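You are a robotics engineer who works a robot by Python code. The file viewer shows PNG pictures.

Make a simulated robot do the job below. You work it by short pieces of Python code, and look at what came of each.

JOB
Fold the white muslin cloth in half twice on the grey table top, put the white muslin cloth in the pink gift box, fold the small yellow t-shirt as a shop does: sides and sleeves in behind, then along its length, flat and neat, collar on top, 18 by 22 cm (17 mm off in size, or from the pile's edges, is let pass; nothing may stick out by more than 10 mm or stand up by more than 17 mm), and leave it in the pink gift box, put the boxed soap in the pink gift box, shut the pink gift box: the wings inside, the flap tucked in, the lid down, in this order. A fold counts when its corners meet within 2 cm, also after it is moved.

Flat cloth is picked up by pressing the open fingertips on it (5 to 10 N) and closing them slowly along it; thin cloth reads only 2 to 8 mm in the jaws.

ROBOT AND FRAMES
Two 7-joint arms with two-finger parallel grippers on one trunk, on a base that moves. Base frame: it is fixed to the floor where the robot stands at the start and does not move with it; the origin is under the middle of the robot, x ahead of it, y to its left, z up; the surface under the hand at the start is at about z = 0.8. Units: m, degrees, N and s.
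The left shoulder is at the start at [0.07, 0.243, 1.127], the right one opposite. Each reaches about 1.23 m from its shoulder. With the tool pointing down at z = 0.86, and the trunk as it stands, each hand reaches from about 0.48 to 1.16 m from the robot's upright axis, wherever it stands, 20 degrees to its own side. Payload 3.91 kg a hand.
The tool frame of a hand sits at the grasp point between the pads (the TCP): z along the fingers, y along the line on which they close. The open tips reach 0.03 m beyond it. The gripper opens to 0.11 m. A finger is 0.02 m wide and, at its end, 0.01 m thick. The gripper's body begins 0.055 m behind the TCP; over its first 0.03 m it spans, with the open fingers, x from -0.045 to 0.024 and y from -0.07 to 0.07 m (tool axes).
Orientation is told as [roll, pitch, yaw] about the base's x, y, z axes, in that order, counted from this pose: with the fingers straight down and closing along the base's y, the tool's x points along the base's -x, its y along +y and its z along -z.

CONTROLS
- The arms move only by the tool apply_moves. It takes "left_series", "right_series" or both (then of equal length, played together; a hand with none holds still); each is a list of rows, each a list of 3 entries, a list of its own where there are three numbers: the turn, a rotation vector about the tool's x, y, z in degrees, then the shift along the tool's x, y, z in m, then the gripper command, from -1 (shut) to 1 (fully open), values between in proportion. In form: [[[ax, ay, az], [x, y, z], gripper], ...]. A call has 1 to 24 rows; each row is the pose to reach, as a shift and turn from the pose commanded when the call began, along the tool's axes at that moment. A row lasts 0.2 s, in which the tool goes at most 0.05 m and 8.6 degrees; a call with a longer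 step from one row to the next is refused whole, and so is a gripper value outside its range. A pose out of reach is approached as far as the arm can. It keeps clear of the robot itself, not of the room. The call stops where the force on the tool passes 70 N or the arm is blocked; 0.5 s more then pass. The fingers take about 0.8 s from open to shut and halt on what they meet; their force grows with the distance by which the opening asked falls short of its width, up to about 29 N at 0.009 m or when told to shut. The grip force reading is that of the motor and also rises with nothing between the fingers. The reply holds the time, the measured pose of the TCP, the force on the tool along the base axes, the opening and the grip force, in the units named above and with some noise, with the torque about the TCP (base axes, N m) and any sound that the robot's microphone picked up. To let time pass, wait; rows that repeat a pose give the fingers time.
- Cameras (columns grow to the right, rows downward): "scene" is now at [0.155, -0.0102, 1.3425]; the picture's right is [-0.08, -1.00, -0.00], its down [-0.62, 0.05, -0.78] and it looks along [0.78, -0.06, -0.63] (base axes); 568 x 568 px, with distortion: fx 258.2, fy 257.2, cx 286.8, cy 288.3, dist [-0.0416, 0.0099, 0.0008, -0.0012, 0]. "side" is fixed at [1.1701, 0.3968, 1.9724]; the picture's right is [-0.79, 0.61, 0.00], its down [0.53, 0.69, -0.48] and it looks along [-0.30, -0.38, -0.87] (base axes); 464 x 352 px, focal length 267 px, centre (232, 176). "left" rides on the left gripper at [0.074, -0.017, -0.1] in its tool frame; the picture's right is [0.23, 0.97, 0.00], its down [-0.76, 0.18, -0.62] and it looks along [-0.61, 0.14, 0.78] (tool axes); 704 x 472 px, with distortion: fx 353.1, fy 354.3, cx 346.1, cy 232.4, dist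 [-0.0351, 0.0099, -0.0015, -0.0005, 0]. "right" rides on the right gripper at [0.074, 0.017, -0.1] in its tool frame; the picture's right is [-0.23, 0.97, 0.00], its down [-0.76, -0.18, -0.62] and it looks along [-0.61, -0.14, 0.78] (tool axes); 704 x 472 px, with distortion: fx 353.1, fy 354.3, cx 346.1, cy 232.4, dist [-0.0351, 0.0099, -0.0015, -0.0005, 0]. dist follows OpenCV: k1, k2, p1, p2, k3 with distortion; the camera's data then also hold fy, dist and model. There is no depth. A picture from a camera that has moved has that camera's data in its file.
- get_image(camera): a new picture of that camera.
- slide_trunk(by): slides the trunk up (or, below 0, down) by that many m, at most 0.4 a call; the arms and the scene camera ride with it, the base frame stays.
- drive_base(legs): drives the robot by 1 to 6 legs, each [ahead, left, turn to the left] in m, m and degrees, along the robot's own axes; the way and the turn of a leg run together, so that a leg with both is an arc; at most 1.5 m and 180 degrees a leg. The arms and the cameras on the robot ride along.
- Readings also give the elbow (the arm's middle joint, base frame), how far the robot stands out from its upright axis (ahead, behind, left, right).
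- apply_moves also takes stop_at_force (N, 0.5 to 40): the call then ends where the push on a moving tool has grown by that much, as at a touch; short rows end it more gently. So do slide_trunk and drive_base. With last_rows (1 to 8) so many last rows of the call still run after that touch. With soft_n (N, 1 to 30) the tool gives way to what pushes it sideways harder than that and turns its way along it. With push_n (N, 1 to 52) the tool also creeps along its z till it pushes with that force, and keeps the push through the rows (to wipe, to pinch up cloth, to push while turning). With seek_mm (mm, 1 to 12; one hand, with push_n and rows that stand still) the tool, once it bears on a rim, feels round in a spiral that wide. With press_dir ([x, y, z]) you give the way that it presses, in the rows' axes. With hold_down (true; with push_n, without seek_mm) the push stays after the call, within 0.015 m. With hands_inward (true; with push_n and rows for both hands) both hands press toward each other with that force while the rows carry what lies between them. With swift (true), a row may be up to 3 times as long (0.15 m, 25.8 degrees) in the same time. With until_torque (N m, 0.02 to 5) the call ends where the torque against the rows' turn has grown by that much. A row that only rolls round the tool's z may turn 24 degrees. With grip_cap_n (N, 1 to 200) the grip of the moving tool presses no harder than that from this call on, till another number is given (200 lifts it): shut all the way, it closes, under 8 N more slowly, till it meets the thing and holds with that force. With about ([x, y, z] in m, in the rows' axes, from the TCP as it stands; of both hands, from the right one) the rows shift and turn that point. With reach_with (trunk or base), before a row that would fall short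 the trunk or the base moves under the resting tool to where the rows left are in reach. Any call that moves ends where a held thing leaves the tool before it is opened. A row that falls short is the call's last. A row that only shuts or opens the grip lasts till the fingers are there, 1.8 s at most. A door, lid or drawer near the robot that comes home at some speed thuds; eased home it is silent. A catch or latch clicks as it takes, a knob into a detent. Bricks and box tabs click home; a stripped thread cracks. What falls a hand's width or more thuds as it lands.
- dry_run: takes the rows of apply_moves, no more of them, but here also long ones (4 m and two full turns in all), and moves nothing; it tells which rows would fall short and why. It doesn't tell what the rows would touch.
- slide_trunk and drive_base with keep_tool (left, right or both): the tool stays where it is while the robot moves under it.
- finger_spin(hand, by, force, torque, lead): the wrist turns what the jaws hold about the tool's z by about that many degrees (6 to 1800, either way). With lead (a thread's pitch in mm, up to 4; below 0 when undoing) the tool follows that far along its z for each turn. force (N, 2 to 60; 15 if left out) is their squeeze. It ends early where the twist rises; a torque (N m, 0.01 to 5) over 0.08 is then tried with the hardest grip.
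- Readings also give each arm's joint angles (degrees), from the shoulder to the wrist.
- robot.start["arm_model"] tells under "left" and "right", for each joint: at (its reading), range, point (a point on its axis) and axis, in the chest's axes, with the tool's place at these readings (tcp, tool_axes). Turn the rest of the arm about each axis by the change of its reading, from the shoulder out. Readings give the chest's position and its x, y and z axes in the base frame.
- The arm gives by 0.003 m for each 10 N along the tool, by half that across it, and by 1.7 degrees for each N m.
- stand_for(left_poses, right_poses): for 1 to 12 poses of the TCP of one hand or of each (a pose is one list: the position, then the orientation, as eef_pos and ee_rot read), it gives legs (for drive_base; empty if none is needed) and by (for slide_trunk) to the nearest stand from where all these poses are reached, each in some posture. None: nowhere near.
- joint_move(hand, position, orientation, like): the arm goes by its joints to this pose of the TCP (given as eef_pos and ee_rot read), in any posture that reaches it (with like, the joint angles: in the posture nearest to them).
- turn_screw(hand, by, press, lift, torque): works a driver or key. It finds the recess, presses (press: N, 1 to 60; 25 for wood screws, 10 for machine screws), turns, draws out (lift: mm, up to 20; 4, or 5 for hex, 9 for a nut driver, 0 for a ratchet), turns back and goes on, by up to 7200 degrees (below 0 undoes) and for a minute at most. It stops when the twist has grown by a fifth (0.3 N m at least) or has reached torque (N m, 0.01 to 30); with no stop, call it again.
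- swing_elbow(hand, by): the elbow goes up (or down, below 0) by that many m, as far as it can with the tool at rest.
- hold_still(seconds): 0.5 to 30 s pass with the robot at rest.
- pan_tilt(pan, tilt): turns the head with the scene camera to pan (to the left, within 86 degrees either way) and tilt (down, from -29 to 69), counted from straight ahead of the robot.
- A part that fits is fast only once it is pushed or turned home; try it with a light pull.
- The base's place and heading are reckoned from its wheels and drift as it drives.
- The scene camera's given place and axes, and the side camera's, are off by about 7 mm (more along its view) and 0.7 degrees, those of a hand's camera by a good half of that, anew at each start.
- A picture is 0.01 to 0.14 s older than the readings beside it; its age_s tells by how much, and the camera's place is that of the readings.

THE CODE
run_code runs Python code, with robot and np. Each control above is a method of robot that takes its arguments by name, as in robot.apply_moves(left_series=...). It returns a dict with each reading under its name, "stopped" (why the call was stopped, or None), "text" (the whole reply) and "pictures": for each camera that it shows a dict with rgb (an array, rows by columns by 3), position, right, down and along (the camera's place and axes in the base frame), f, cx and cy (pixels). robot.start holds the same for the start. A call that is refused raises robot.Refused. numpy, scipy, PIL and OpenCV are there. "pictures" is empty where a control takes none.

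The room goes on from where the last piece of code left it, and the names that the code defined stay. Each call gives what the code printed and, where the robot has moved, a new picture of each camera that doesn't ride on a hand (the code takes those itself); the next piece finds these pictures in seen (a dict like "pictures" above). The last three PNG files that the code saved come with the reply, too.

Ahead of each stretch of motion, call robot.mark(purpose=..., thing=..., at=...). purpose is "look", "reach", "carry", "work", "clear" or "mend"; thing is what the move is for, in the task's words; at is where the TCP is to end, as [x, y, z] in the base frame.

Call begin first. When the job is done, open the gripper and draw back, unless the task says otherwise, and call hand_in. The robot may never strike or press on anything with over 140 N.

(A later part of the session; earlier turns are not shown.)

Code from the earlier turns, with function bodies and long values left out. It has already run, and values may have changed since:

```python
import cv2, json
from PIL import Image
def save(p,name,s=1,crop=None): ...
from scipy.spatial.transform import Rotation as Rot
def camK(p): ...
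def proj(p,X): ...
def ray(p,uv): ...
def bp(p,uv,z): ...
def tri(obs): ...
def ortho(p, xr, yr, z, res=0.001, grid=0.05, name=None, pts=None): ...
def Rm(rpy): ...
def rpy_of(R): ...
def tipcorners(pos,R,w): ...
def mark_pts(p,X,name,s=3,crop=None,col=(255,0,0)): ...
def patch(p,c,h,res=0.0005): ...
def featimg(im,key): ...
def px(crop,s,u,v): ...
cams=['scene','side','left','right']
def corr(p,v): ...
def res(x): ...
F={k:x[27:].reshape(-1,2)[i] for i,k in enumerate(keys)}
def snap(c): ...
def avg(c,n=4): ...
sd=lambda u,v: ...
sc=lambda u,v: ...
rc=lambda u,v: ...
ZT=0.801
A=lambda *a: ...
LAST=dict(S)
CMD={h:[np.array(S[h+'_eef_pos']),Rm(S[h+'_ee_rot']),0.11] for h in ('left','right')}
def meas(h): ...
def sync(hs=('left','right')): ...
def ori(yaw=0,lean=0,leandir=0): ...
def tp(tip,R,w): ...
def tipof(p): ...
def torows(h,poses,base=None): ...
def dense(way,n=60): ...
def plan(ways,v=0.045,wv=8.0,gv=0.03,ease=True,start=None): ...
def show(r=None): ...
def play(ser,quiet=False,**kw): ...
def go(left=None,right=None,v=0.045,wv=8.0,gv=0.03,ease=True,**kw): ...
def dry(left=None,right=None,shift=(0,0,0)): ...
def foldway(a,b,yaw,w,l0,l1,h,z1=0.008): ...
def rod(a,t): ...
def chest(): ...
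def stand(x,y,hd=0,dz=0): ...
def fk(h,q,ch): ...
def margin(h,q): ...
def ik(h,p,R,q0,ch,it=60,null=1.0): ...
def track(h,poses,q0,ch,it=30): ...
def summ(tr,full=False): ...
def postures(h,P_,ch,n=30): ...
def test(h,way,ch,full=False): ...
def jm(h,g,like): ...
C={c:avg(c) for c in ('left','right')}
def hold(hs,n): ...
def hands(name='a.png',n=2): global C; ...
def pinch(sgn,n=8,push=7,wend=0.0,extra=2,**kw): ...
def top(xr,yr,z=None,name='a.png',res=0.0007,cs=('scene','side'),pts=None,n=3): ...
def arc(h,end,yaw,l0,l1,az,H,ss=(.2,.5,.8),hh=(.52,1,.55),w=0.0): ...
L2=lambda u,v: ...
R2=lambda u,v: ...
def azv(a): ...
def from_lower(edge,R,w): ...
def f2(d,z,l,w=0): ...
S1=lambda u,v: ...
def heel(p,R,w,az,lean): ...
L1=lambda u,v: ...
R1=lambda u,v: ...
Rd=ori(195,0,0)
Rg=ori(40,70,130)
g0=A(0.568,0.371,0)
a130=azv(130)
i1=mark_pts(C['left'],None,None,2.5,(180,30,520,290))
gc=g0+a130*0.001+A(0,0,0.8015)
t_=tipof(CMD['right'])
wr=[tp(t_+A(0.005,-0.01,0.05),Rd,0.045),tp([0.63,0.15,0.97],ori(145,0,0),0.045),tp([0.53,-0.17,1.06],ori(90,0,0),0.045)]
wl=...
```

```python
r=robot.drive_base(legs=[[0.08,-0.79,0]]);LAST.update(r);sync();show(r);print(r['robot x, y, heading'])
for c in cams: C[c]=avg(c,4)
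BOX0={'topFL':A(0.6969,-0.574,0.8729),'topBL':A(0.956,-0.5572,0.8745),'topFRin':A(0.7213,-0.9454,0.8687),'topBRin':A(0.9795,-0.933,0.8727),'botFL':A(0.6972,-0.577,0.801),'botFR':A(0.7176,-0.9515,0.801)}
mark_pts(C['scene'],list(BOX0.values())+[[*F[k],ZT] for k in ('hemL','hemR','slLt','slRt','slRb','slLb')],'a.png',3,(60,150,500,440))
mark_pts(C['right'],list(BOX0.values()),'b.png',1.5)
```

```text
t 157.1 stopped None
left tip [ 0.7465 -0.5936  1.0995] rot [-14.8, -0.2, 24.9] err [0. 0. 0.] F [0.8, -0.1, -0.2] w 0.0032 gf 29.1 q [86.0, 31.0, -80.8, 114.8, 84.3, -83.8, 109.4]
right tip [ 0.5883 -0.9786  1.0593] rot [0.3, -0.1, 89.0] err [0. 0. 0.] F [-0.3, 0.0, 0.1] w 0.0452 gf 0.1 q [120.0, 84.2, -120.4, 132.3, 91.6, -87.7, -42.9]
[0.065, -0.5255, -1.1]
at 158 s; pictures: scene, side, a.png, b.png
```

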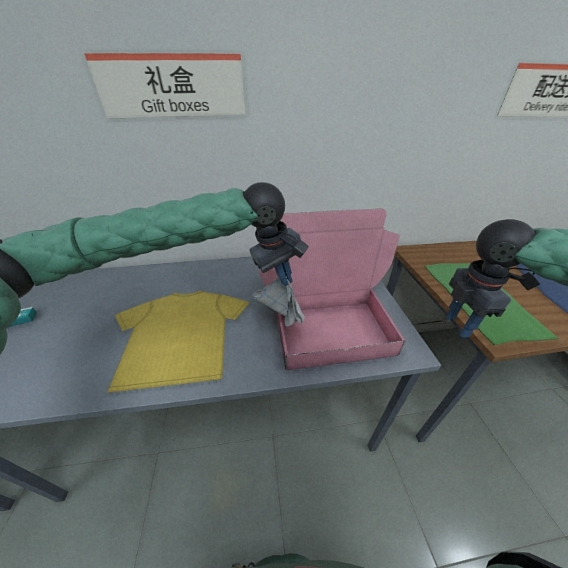

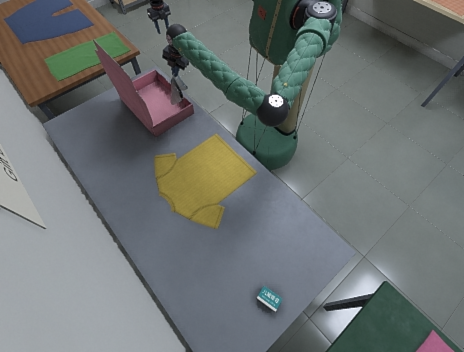

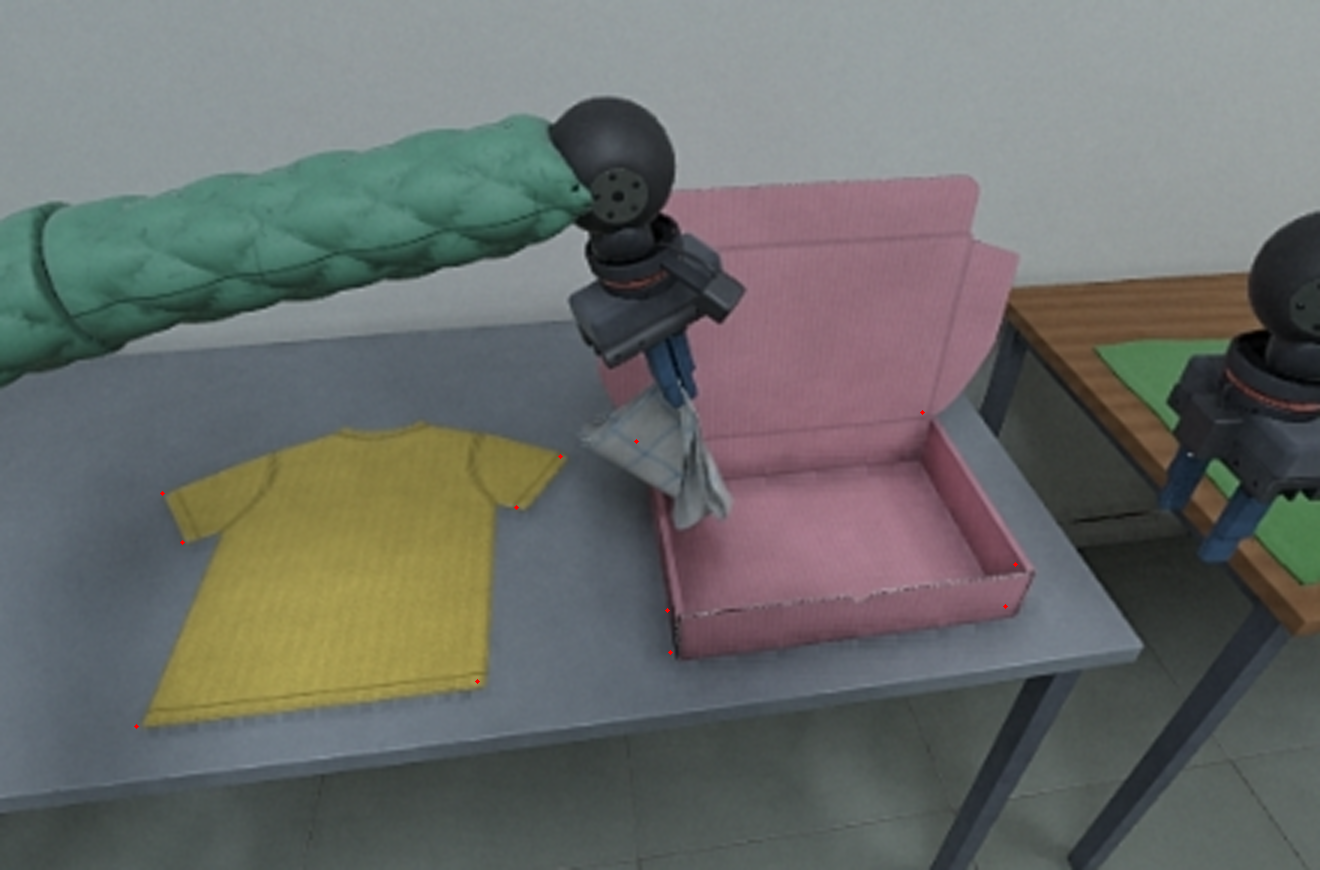

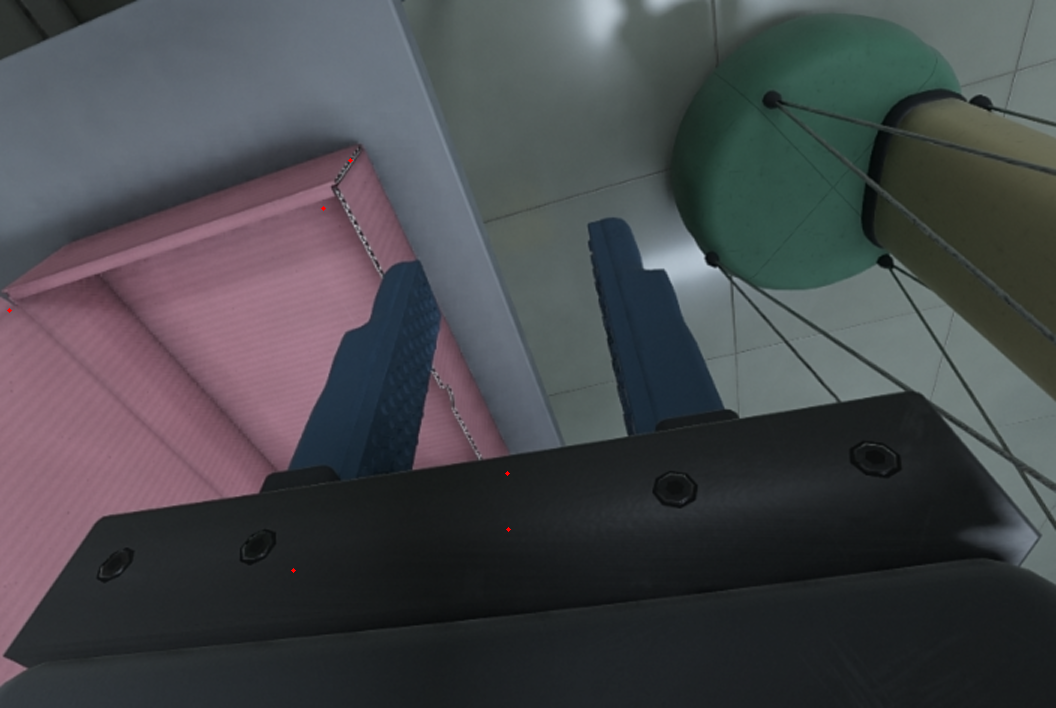

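```python
Image.fromarray(np.hstack([mark_pts(C['scene'],None,None,7,(270,270,415,380)),mark_pts(C['right'],None,None,3,(0,70,270,327))[:770]])).save('a.png')
```

```text
at 158 s; pictures: a.png
```

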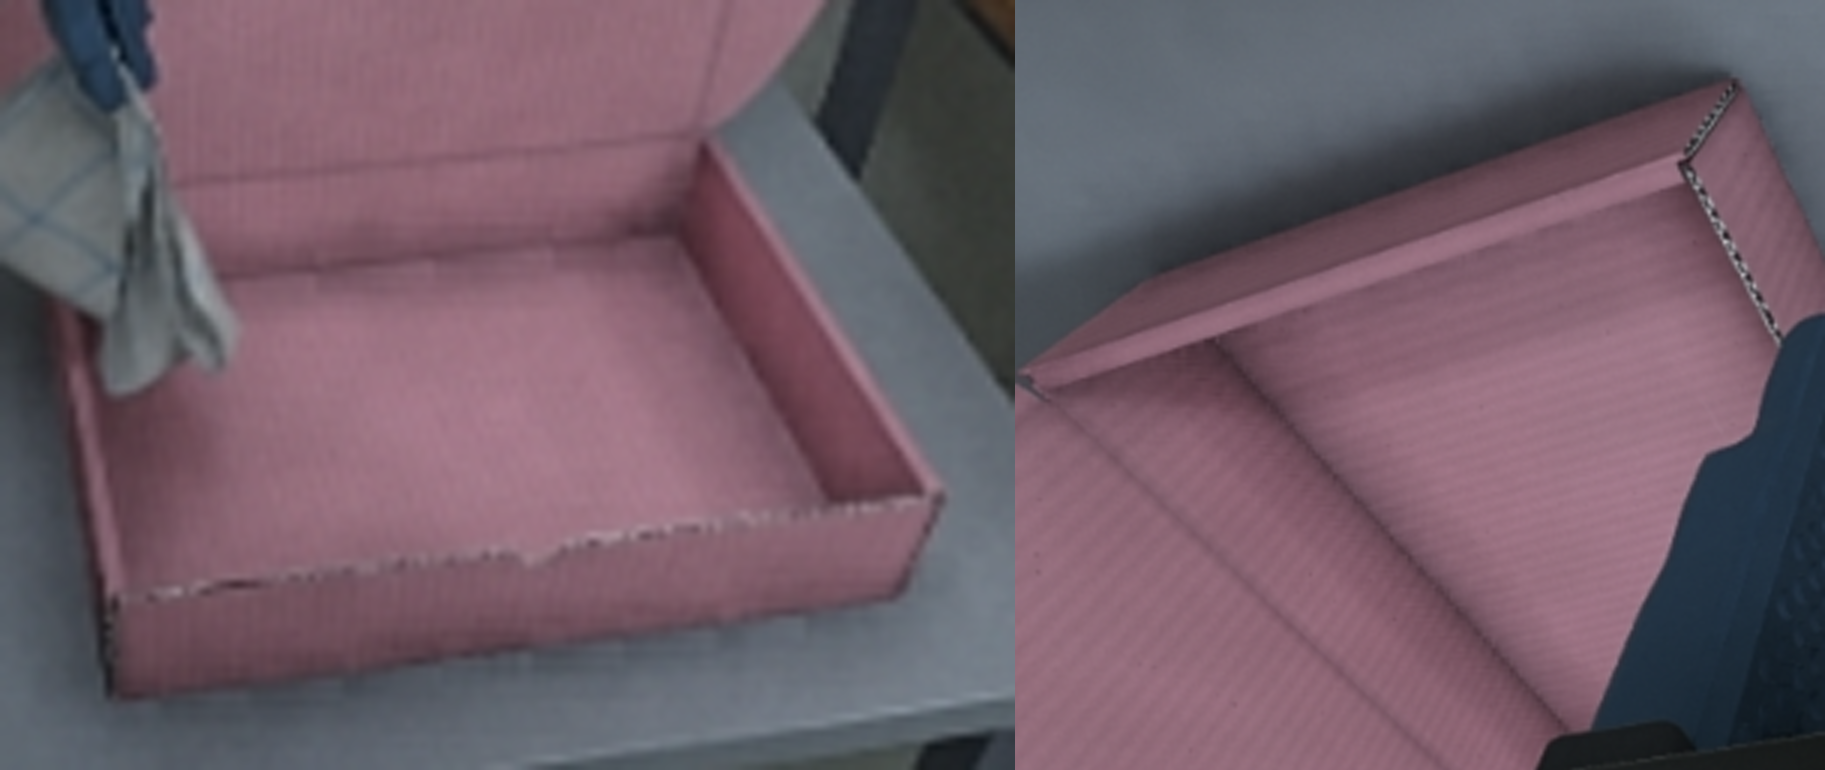

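```python
S1=lambda u,v:(C['scene'],px((270,270),7,u,v));R1=lambda u,v:(C['right'],px((0,70),3,u-1015,v))
for n,o in {'topFRout':[S1(942,492),R1(1682,153)],'topBRin':[S1(703,140),R1(1030,392)],'botFR':[S1(903,597),R1(1738,78)]}.items():
    X,e=tri(o);print(n,X.round(4),e)
print('floor BR',bp(C['scene'],S1(680,236)[1],0.804),bp(C['right'],[R1(1215,340)[1],R1(1565,730)[1]],0.804))
print('top',bp(C['scene'],[S1(*u)[1] for u in [(104,600),(120,597),(922,496),(703,140),(180,187),(535,553)]],0.872).round(4))
print('bot',bp(C['scene'],[S1(*u)[1] for u in [(108,697),(903,597)]],0.801).round(4))
print('right wall top in',bp(C['right'],[R1(1685,183)[1],R1(1215,340)[1]],0.872).round(4))
```

```text
topFRout [ 0.7074 -0.9597  0.8711] [0.0012, 0.0012]
topBRin [ 0.9675 -0.9407  0.8733] [0.0035, 0.0035]
botFR [ 0.7051 -0.9602  0.7997] [0.0, 0.0]
floor BR [ 0.9596039  -0.93843424  0.804     ] [[ 0.96310788 -0.9171897   0.804     ]
 [ 0.95190407 -0.65118069  0.804     ]]
top [[ 0.6886 -0.5807  0.872 ]
 [ 0.6894 -0.5875  0.872 ]
 [ 0.7069 -0.9491  0.872 ]
 [ 0.9636 -0.9395  0.872 ]
 [ 0.9521 -0.6456  0.872 ]
 [ 0.6943 -0.7676  0.872 ]]
bot [[ 0.689  -0.5821  0.801 ]
 [ 0.7042 -0.9594  0.801 ]]
right wall top in [[ 0.7092 -0.9515  0.872 ]
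 [ 0.8934 -0.9408  0.872 ]]
at 158 s; pictures: none, as the robot has not moved
```

```python
BO=A(0.692,-0.589,0);BY=2.6
def bx(a,b,z=0): return BO+azv(BY)*a+azv(BY+90)*b+A(0,0,z)
def tobx(p): d=np.array(p)-BO;return A(d@azv(BY),d@azv(BY+90),p[2])
Image.fromarray(np.hstack([mark_pts(C['left'],None,None,2.4,(280,0,500,300)),mark_pts(C['scene'],None,None,9,(240,260,320,340)),mark_pts(C['side'],None,None,12,(155,60,205,120))])).save('a.png')
```

```text
at 158 s; pictures: a.png
```

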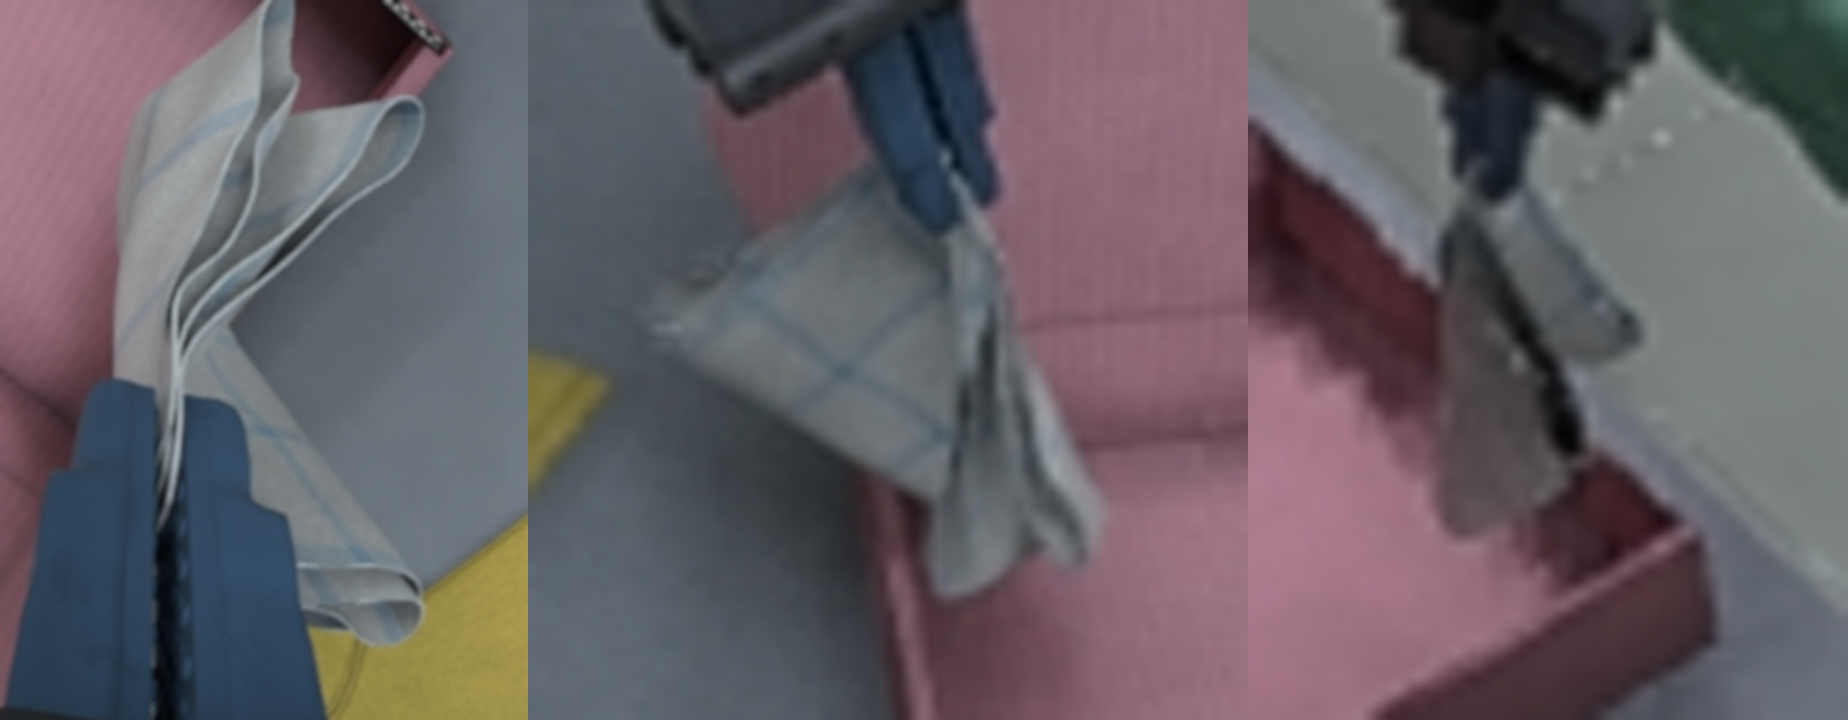

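```python
L1=lambda u,v:(C['left'],px((280,0),2.4,u,v));S1=lambda u,v:(C['scene'],px((240,260),9,u-528,v))
t_=tipof(CMD['left'])
for n,o in {'fold2 wing':[L1(415,615),S1(660,335)],'fold1 bottom wing':[L1(415,102),S1(945,598)],'fold1 top wing':[L1(285,0),S1(1082,565)]}.items():
    X,e=tri(o);print(n,(X-t_).round(3),e)
c,D=ray(C['left'],L1(143,100)[1])
for s in np.arange(.28,.38,.02): q=c+D[0]*s;print((q-t_).round(3),np.linalg.norm(q-t_).round(3))
```

```text
fold2 wing [ 0.025  0.089 -0.064] [0.0018, 0.0018]
fold1 bottom wing [-0.051  0.006 -0.11 ] [0.002, 0.002]
fold1 top wing [-0.048 -0.034 -0.104] [0.0002, 0.0002]
[ 0.    -0.053 -0.144] 0.154
[ 0.006 -0.056 -0.163] 0.173
[ 0.011 -0.058 -0.183] 0.192
[ 0.016 -0.061 -0.202] 0.211
[ 0.021 -0.064 -0.221] 0.231
at 158 s; pictures: none, as the robot has not moved
```

```python
ZF=0.804
def Rb(l): return ori(28,l,118)
wl=[tp(bx(0.16,-0.2,1.08),Rb(24),0),tp(bx(0.205,-0.265,1.02),Rb(30),0),tp(bx(0.208,-0.272,ZF+0.160),Rb(30),0),tp(bx(0.165,-0.250,ZF+0.118),Rb(35),0),tp(bx(0.130,-0.238,ZF+0.075),Rb(39),0)]
print(dry(wl+[tp(bx(0.098,-0.228,ZF+0.014),Rb(42),0)]))
go(left=wl[:3],v=0.03)
for c in cams: C[c]=avg(c,2)
Image.fromarray(np.hstack([mark_pts(C['left'],None,None,1.5,(100,0,600,400)),mark_pts(C['scene'],None,None,4,(270,230,420,380))])).save('a.png')
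```

```text
every row is in reach
t 161.5 stopped None
left tip [ 0.9123 -0.8508  0.965 ] rot [-30.0, -0.2, 27.8] err [0.1 0.4 1. ] F [0.4, 0.0, -0.7] w 0.0032 gf 28.6 q [76.9, 5.7, -84.2, 78.6, 69.6, -61.9, 102.5]
right tip [ 0.5884 -0.9781  1.0595] rot [0.3, -0.1, 89.0] err [0.1 0.5 0.2] F [-0.2, 0.0, 0.1] w 0.0452 gf 0.0 q [120.1, 84.1, -120.3, 132.5, 91.7, -87.8, -42.5]
left joints allow a turn about the tool's z of: [270.0, -100.0]
at 162 s; pictures: scene, side, a.png
```

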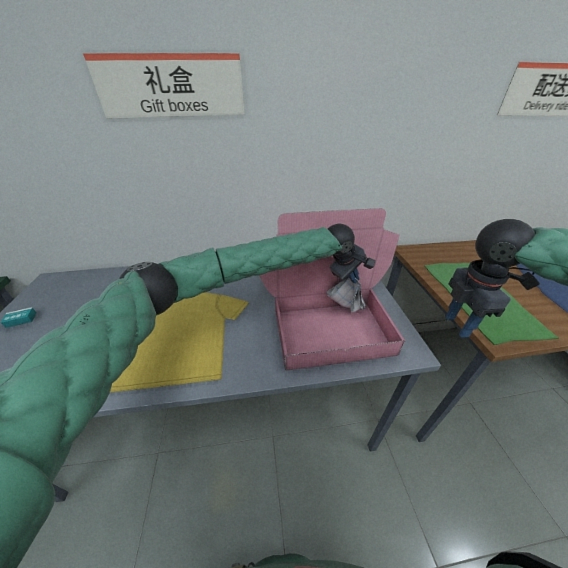

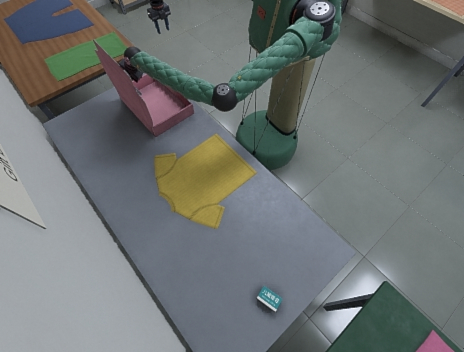

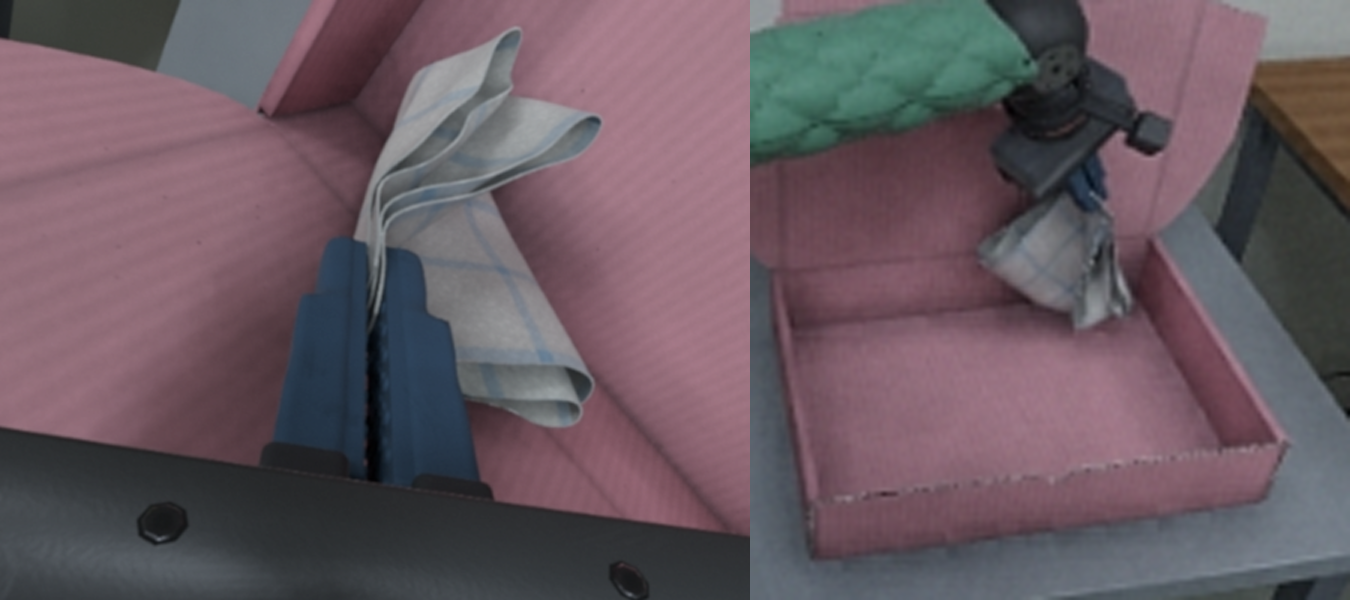

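```python
go(left=[tp(bx(0.172,-0.252,ZF+0.118),Rb(34),0),tp(bx(0.138,-0.238,ZF+0.072),Rb(38),0)],v=0.02)
for c in cams: C[c]=avg(c,2)
Image.fromarray(np.hstack([mark_pts(C['left'],None,None,1.5,(100,0,600,400)),mark_pts(C['scene'],None,None,5,(290,250,410,370))])).save('a.png')
```

```text
t 163.9 stopped None
left tip [ 0.8404 -0.8191  0.8769] rot [-38.0, 0.2, 28.0] err [-0.2  1.4  0.9] F [0.8, 0.1, -0.2] w 0.0032 gf 29.5 q [68.2, 13.0, -86.7, 91.6, 55.2, -52.5, 112.0]
right tip [ 0.5883 -0.9782  1.0594] rot [0.3, -0.1, 89.0] err [0.  0.4 0.1] F [0.0, -0.1, -0.2] w 0.0452 gf 0.0 q [120.1, 84.1, -120.4, 132.4, 91.7, -87.7, -42.7]
left joints allow a turn about the tool's z of: [360.0, -100.0]
at 164 s; pictures: scene, side, a.png
```

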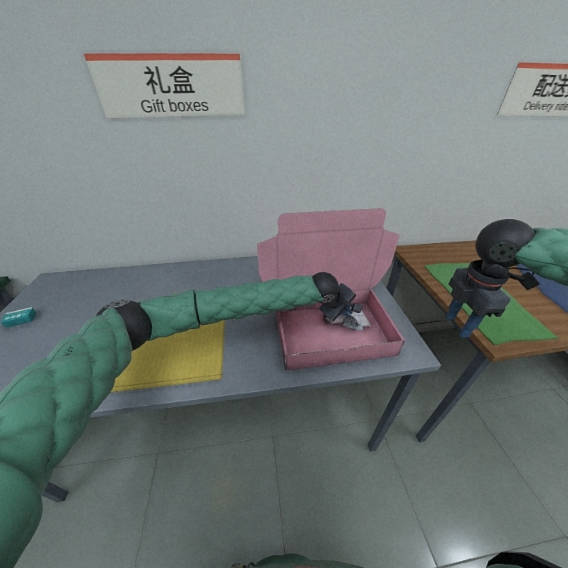

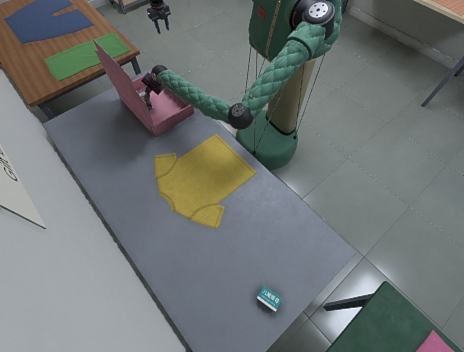

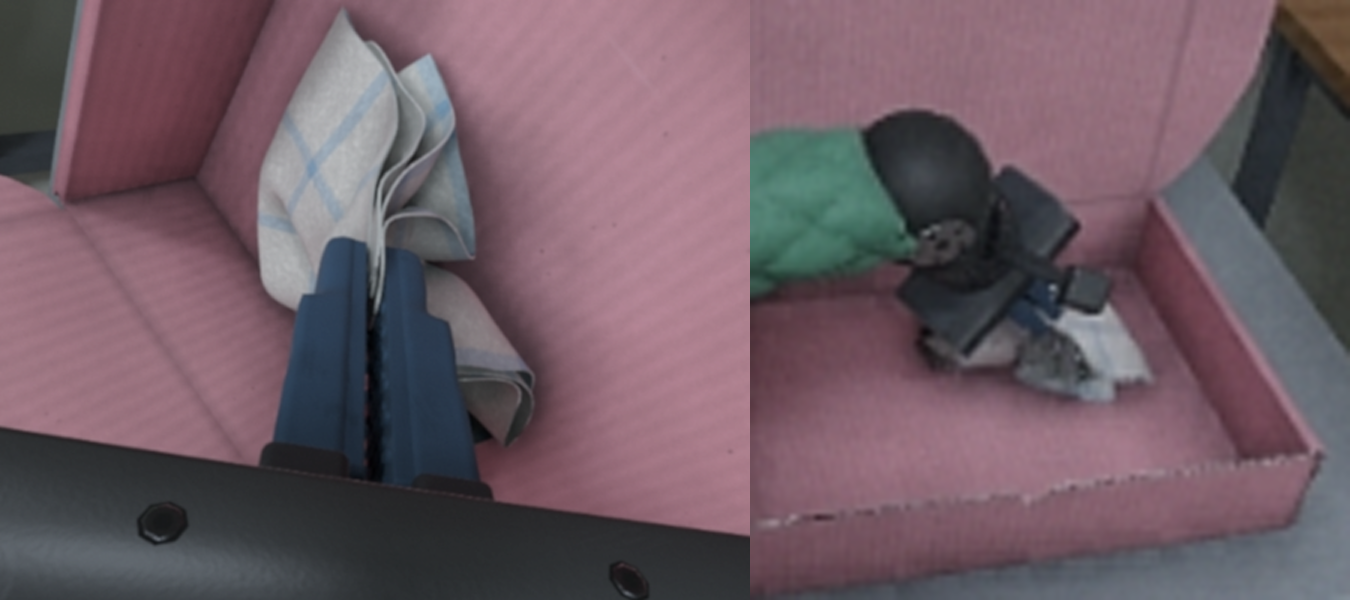

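```python
go(left=[tp(bx(0.112,-0.226,ZF+0.056),Rb(40),0),tp(bx(0.092,-0.214,ZF+0.040),Rb(41),0)],v=0.015)
for c in cams: C[c]=avg(c,2)
Image.fromarray(np.hstack([mark_pts(C['left'],None,None,1.5,(100,0,600,400)),mark_pts(C['scene'],None,None,5,(290,250,410,370))])).save('a.png')
mark_pts(C['right'],None,'b.png',2,(0,100,400,340))
```

```text
t 165.3 stopped None
left tip [ 0.7931 -0.7978  0.845 ] rot [-40.9, -0.1, 28.1] err [-0.6  0.7  1.1] F [0.9, 0.0, -0.3] w 0.0032 gf 29.4 q [64.0, 16.7, -87.6, 98.5, 46.6, -50.6, 117.3]
right tip [ 0.5883 -0.9781  1.0596] rot [0.3, 0.0, 89.0] err [0.  0.6 0.3] F [0.1, -0.2, -0.2] w 0.0452 gf 0.0 q [120.1, 84.1, -120.4, 132.3, 91.7, -87.7, -42.7]
left joints allow a turn about the tool's z of: [360.0, -100.0]
at 165 s; pictures: scene, side, a.png, b.png
```

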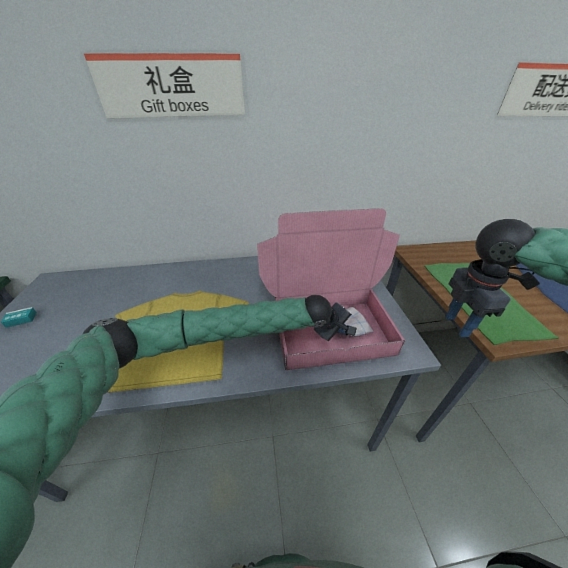

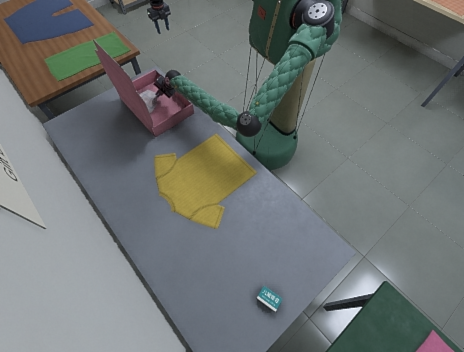

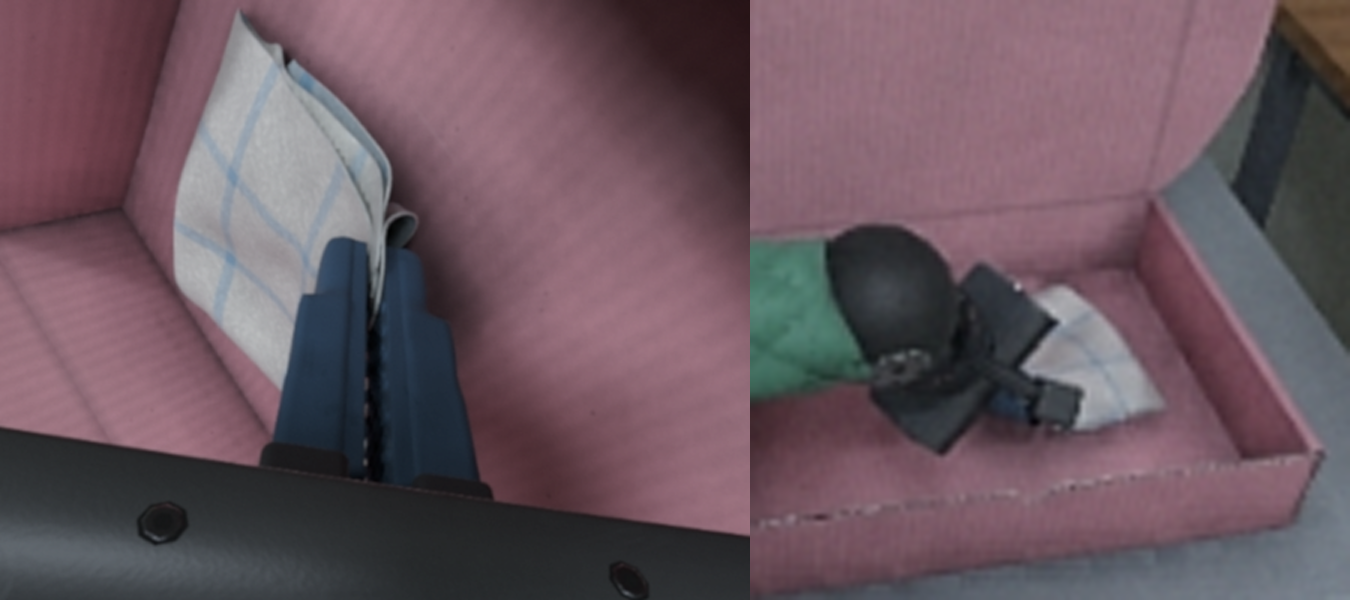

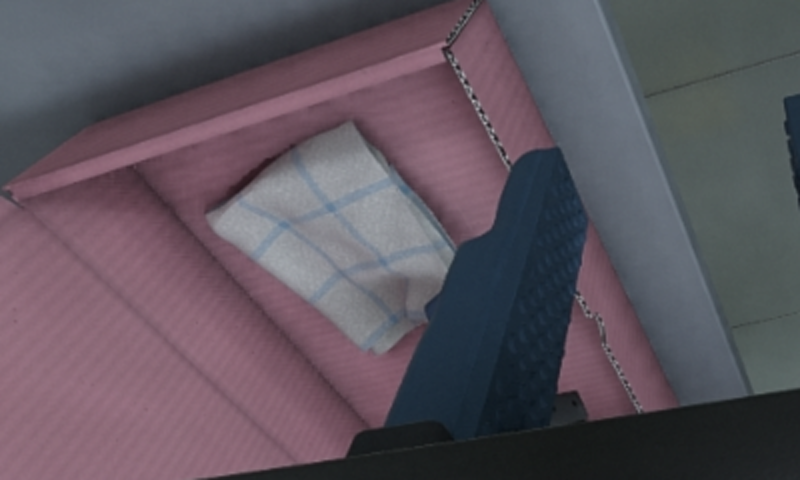

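```python
Rk=Rb(48);ek=bx(0.090,-0.207,ZF+0.0125);a118=azv(118)
go(left=[tp(ek,Rk,0)],v=0.012)
robot.mark(purpose='clear',thing='white muslin cloth',at=[0.75,-0.70,0.95])
e2=ek-A(0,0,0.002)
go(left=[tp(from_lower(e2,Rk,0.022),Rk,0.022),tp(from_lower(e2+azv(108)*0.022,Rk,0.022),Rk,0.022),tp(from_lower(e2+azv(108)*0.045+A(0,0,0.002),Rk,0.022),Rk,0.022),tp(bx(0.085,-0.15,ZF+0.07),Rb(25),0.022)],v=0.014,gv=0.012)
for c in cams: C[c]=avg(c,3)
Image.fromarray(np.hstack([mark_pts(C['left'],None,None,1.5,(0,0,500,400)),mark_pts(C['scene'],None,None,5,(290,250,410,370))])).save('a.png')
mark_pts(C['right'],None,'b.png',4,(80,140,300,320))
```

```text
t 166.9 stopped None
left tip [ 0.7911 -0.7903  0.8183] rot [-48.2, -0.2, 28.1] err [-0.3  1.4  1.7] F [0.8, 0.2, 1.3] w 0.0032 gf 29.3 q [59.2, 18.9, -86.9, 98.9, 38.6, -42.6, 118.7]
right tip [ 0.5883 -0.9783  1.0594] rot [0.3, -0.1, 89.0] err [0.  0.3 0.1] F [-0.2, -0.1, -0.3] w 0.0452 gf 0.2 q [120.0, 84.1, -120.4, 132.3, 91.7, -87.7, -42.7]
left joints allow a turn about the tool's z of: [360.0, -100.0]
t 169.5 stopped None
left tip [ 0.7834 -0.7335  0.875 ] rot [-25.0, 0.0, 28.0] err [-0.4  1.5  1. ] F [0.7, 0.0, 0.3] w 0.0224 gf 0.0 q [71.4, 19.0, -89.6, 101.3, 61.2, -64.5, 114.2]
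right tip [ 0.5883 -0.978   1.0595] rot [0.3, -0.1, 89.0] err [0.  0.6 0.2] F [-0.1, 0.0, 0.0] w 0.0452 gf 0.1 q [120.1, 84.1, -120.4, 132.4, 91.7, -87.7, -42.7]
left joints allow a turn about the tool's z of: [300.0, -100.0]
at 169 s; pictures: scene, side, a.png, b.png
```

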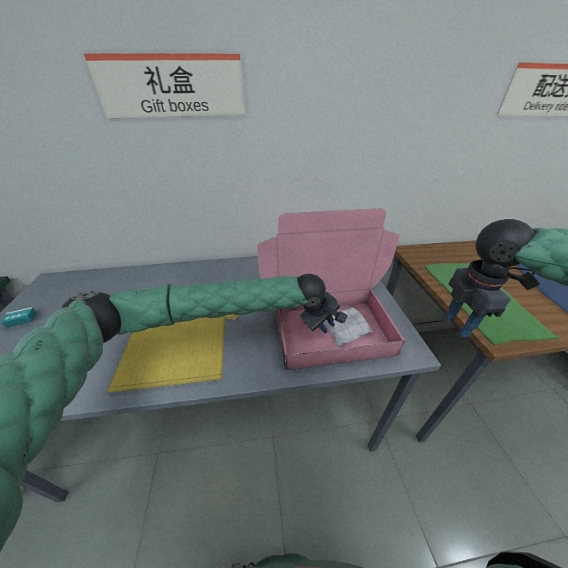

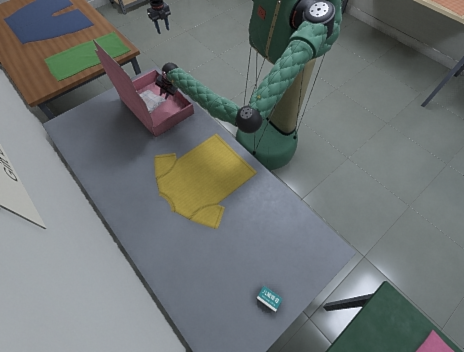

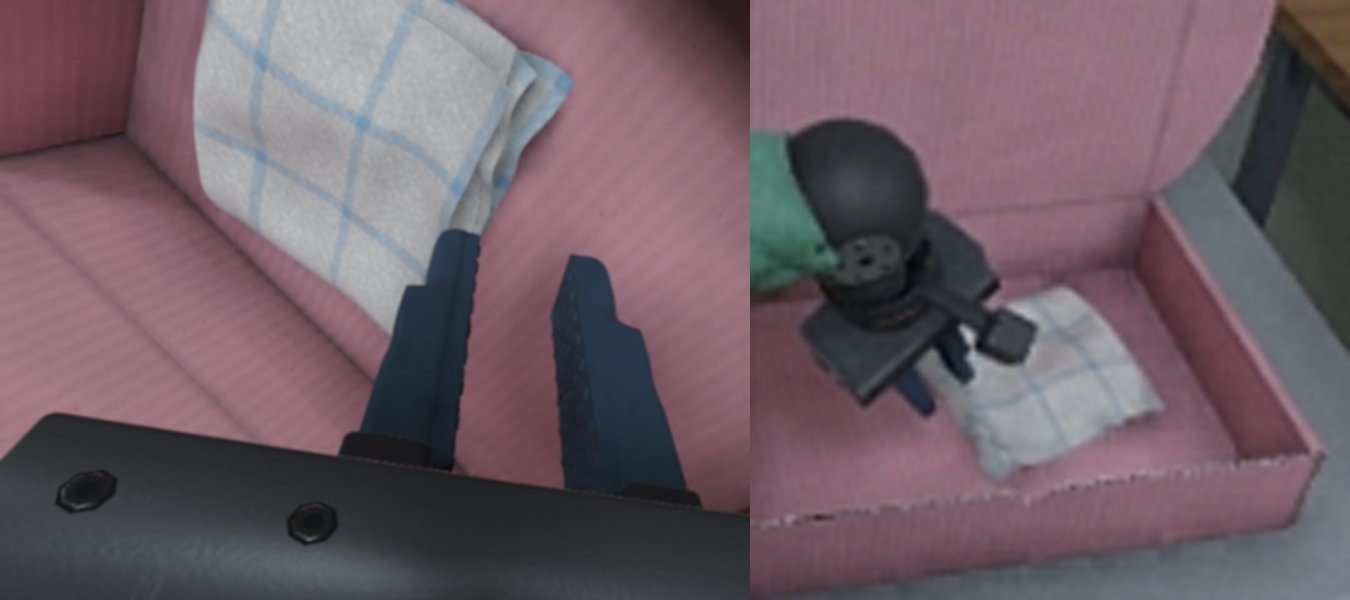

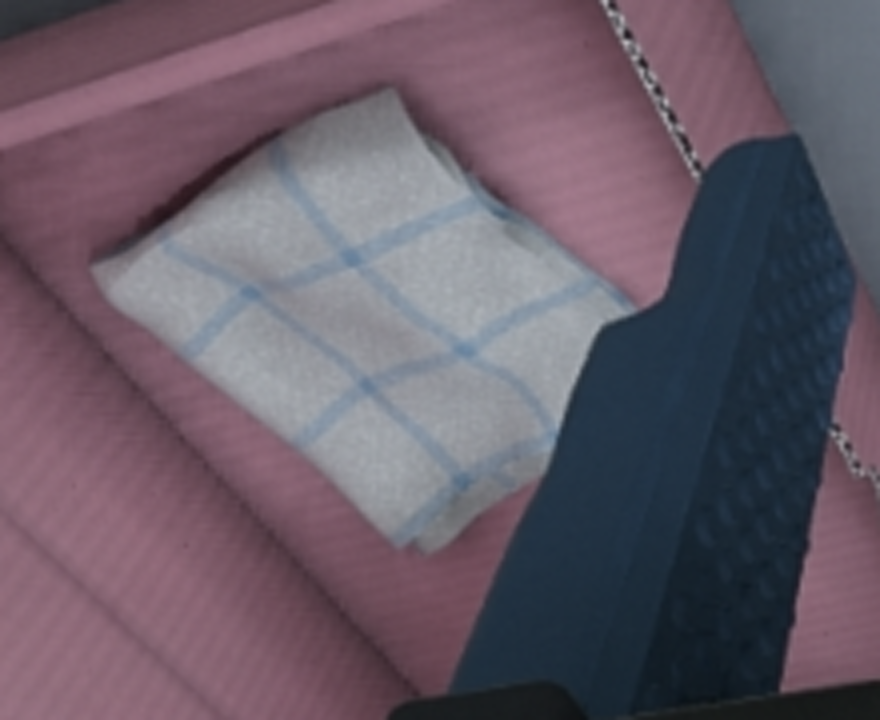

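```python
def boxview(p,z,res=0.0005,ar=(-0.03,0.29),br=(-0.40,0.03),grid=0.02):
    q=dict(p);Rz=Rot.from_euler('z',-BY,degrees=True).as_matrix()
    q['position']=Rz@(np.array(p['position'])-BO)
    for k in ('right','down','along'): q[k]=Rz@np.array(p[k])
    return ortho(q,ar,br,z,res=res,grid=grid)
Image.fromarray(np.hstack([boxview(C[c],0.808,0.0004,(0.03,0.27),(-0.38,-0.16)) for c in ('scene','right','left')])).save('a.png')
mark_pts(C['left'],None,'b.png',9,(290,10,400,140))
```

```text
at 169 s; pictures: a.png, b.png
```

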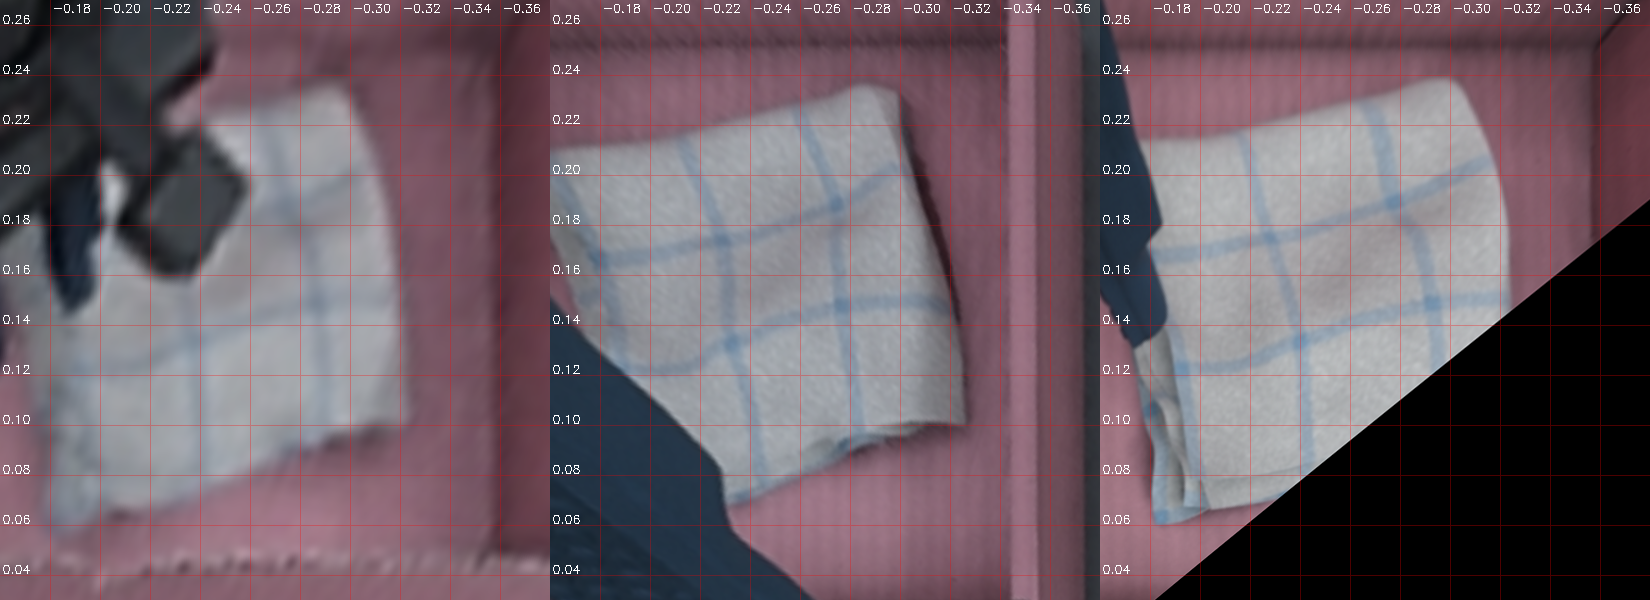

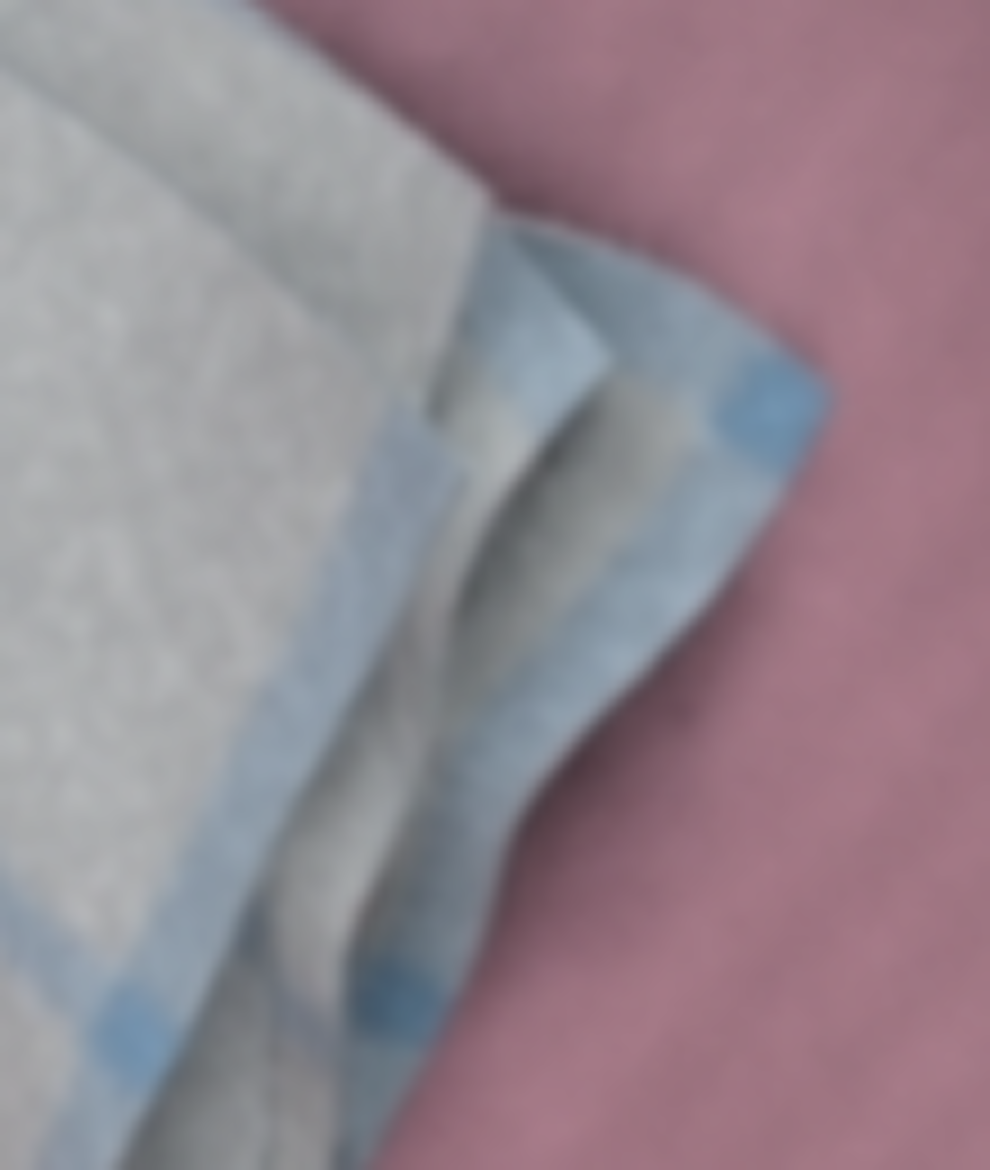

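```python
for c in ('scene','side','left','right'): C[c]=avg(c,3)
Image.fromarray(np.hstack([cv2.resize(C['scene']['rgb'],None,fx=1.5,fy=1.5,interpolation=cv2.INTER_CUBIC),cv2.resize(C['side']['rgb'],(1123,852),interpolation=cv2.INTER_CUBIC)])).save('a.png')
Image.fromarray(np.hstack([C['left']['rgb'],C['right']['rgb']])).save('b.png')
Image.fromarray(np.hstack([boxview(C['left'],0.808),boxview(C['scene'],0.808)])).save('c.png')
show(LAST) if 'text' in LAST else None
```

```text
t 169.5 stopped None
left tip [ 0.7834 -0.7335  0.875 ] rot [-25.0, 0.0, 28.0] err [-0.4  1.5  1. ] F [0.7, 0.0, 0.3] w 0.0224 gf 0.0 q [71.4, 19.0, -89.6, 101.3, 61.2, -64.5, 114.2]
right tip [ 0.5883 -0.978   1.0595] rot [0.3, -0.1, 89.0] err [0.  0.6 0.2] F [-0.1, 0.0, 0.0] w 0.0452 gf 0.1 q [120.1, 84.1, -120.4, 132.4, 91.7, -87.7, -42.7]
left joints allow a turn about the tool's z of: [300.0, -100.0]
at 169 s; pictures: a.png, b.png, c.png
```

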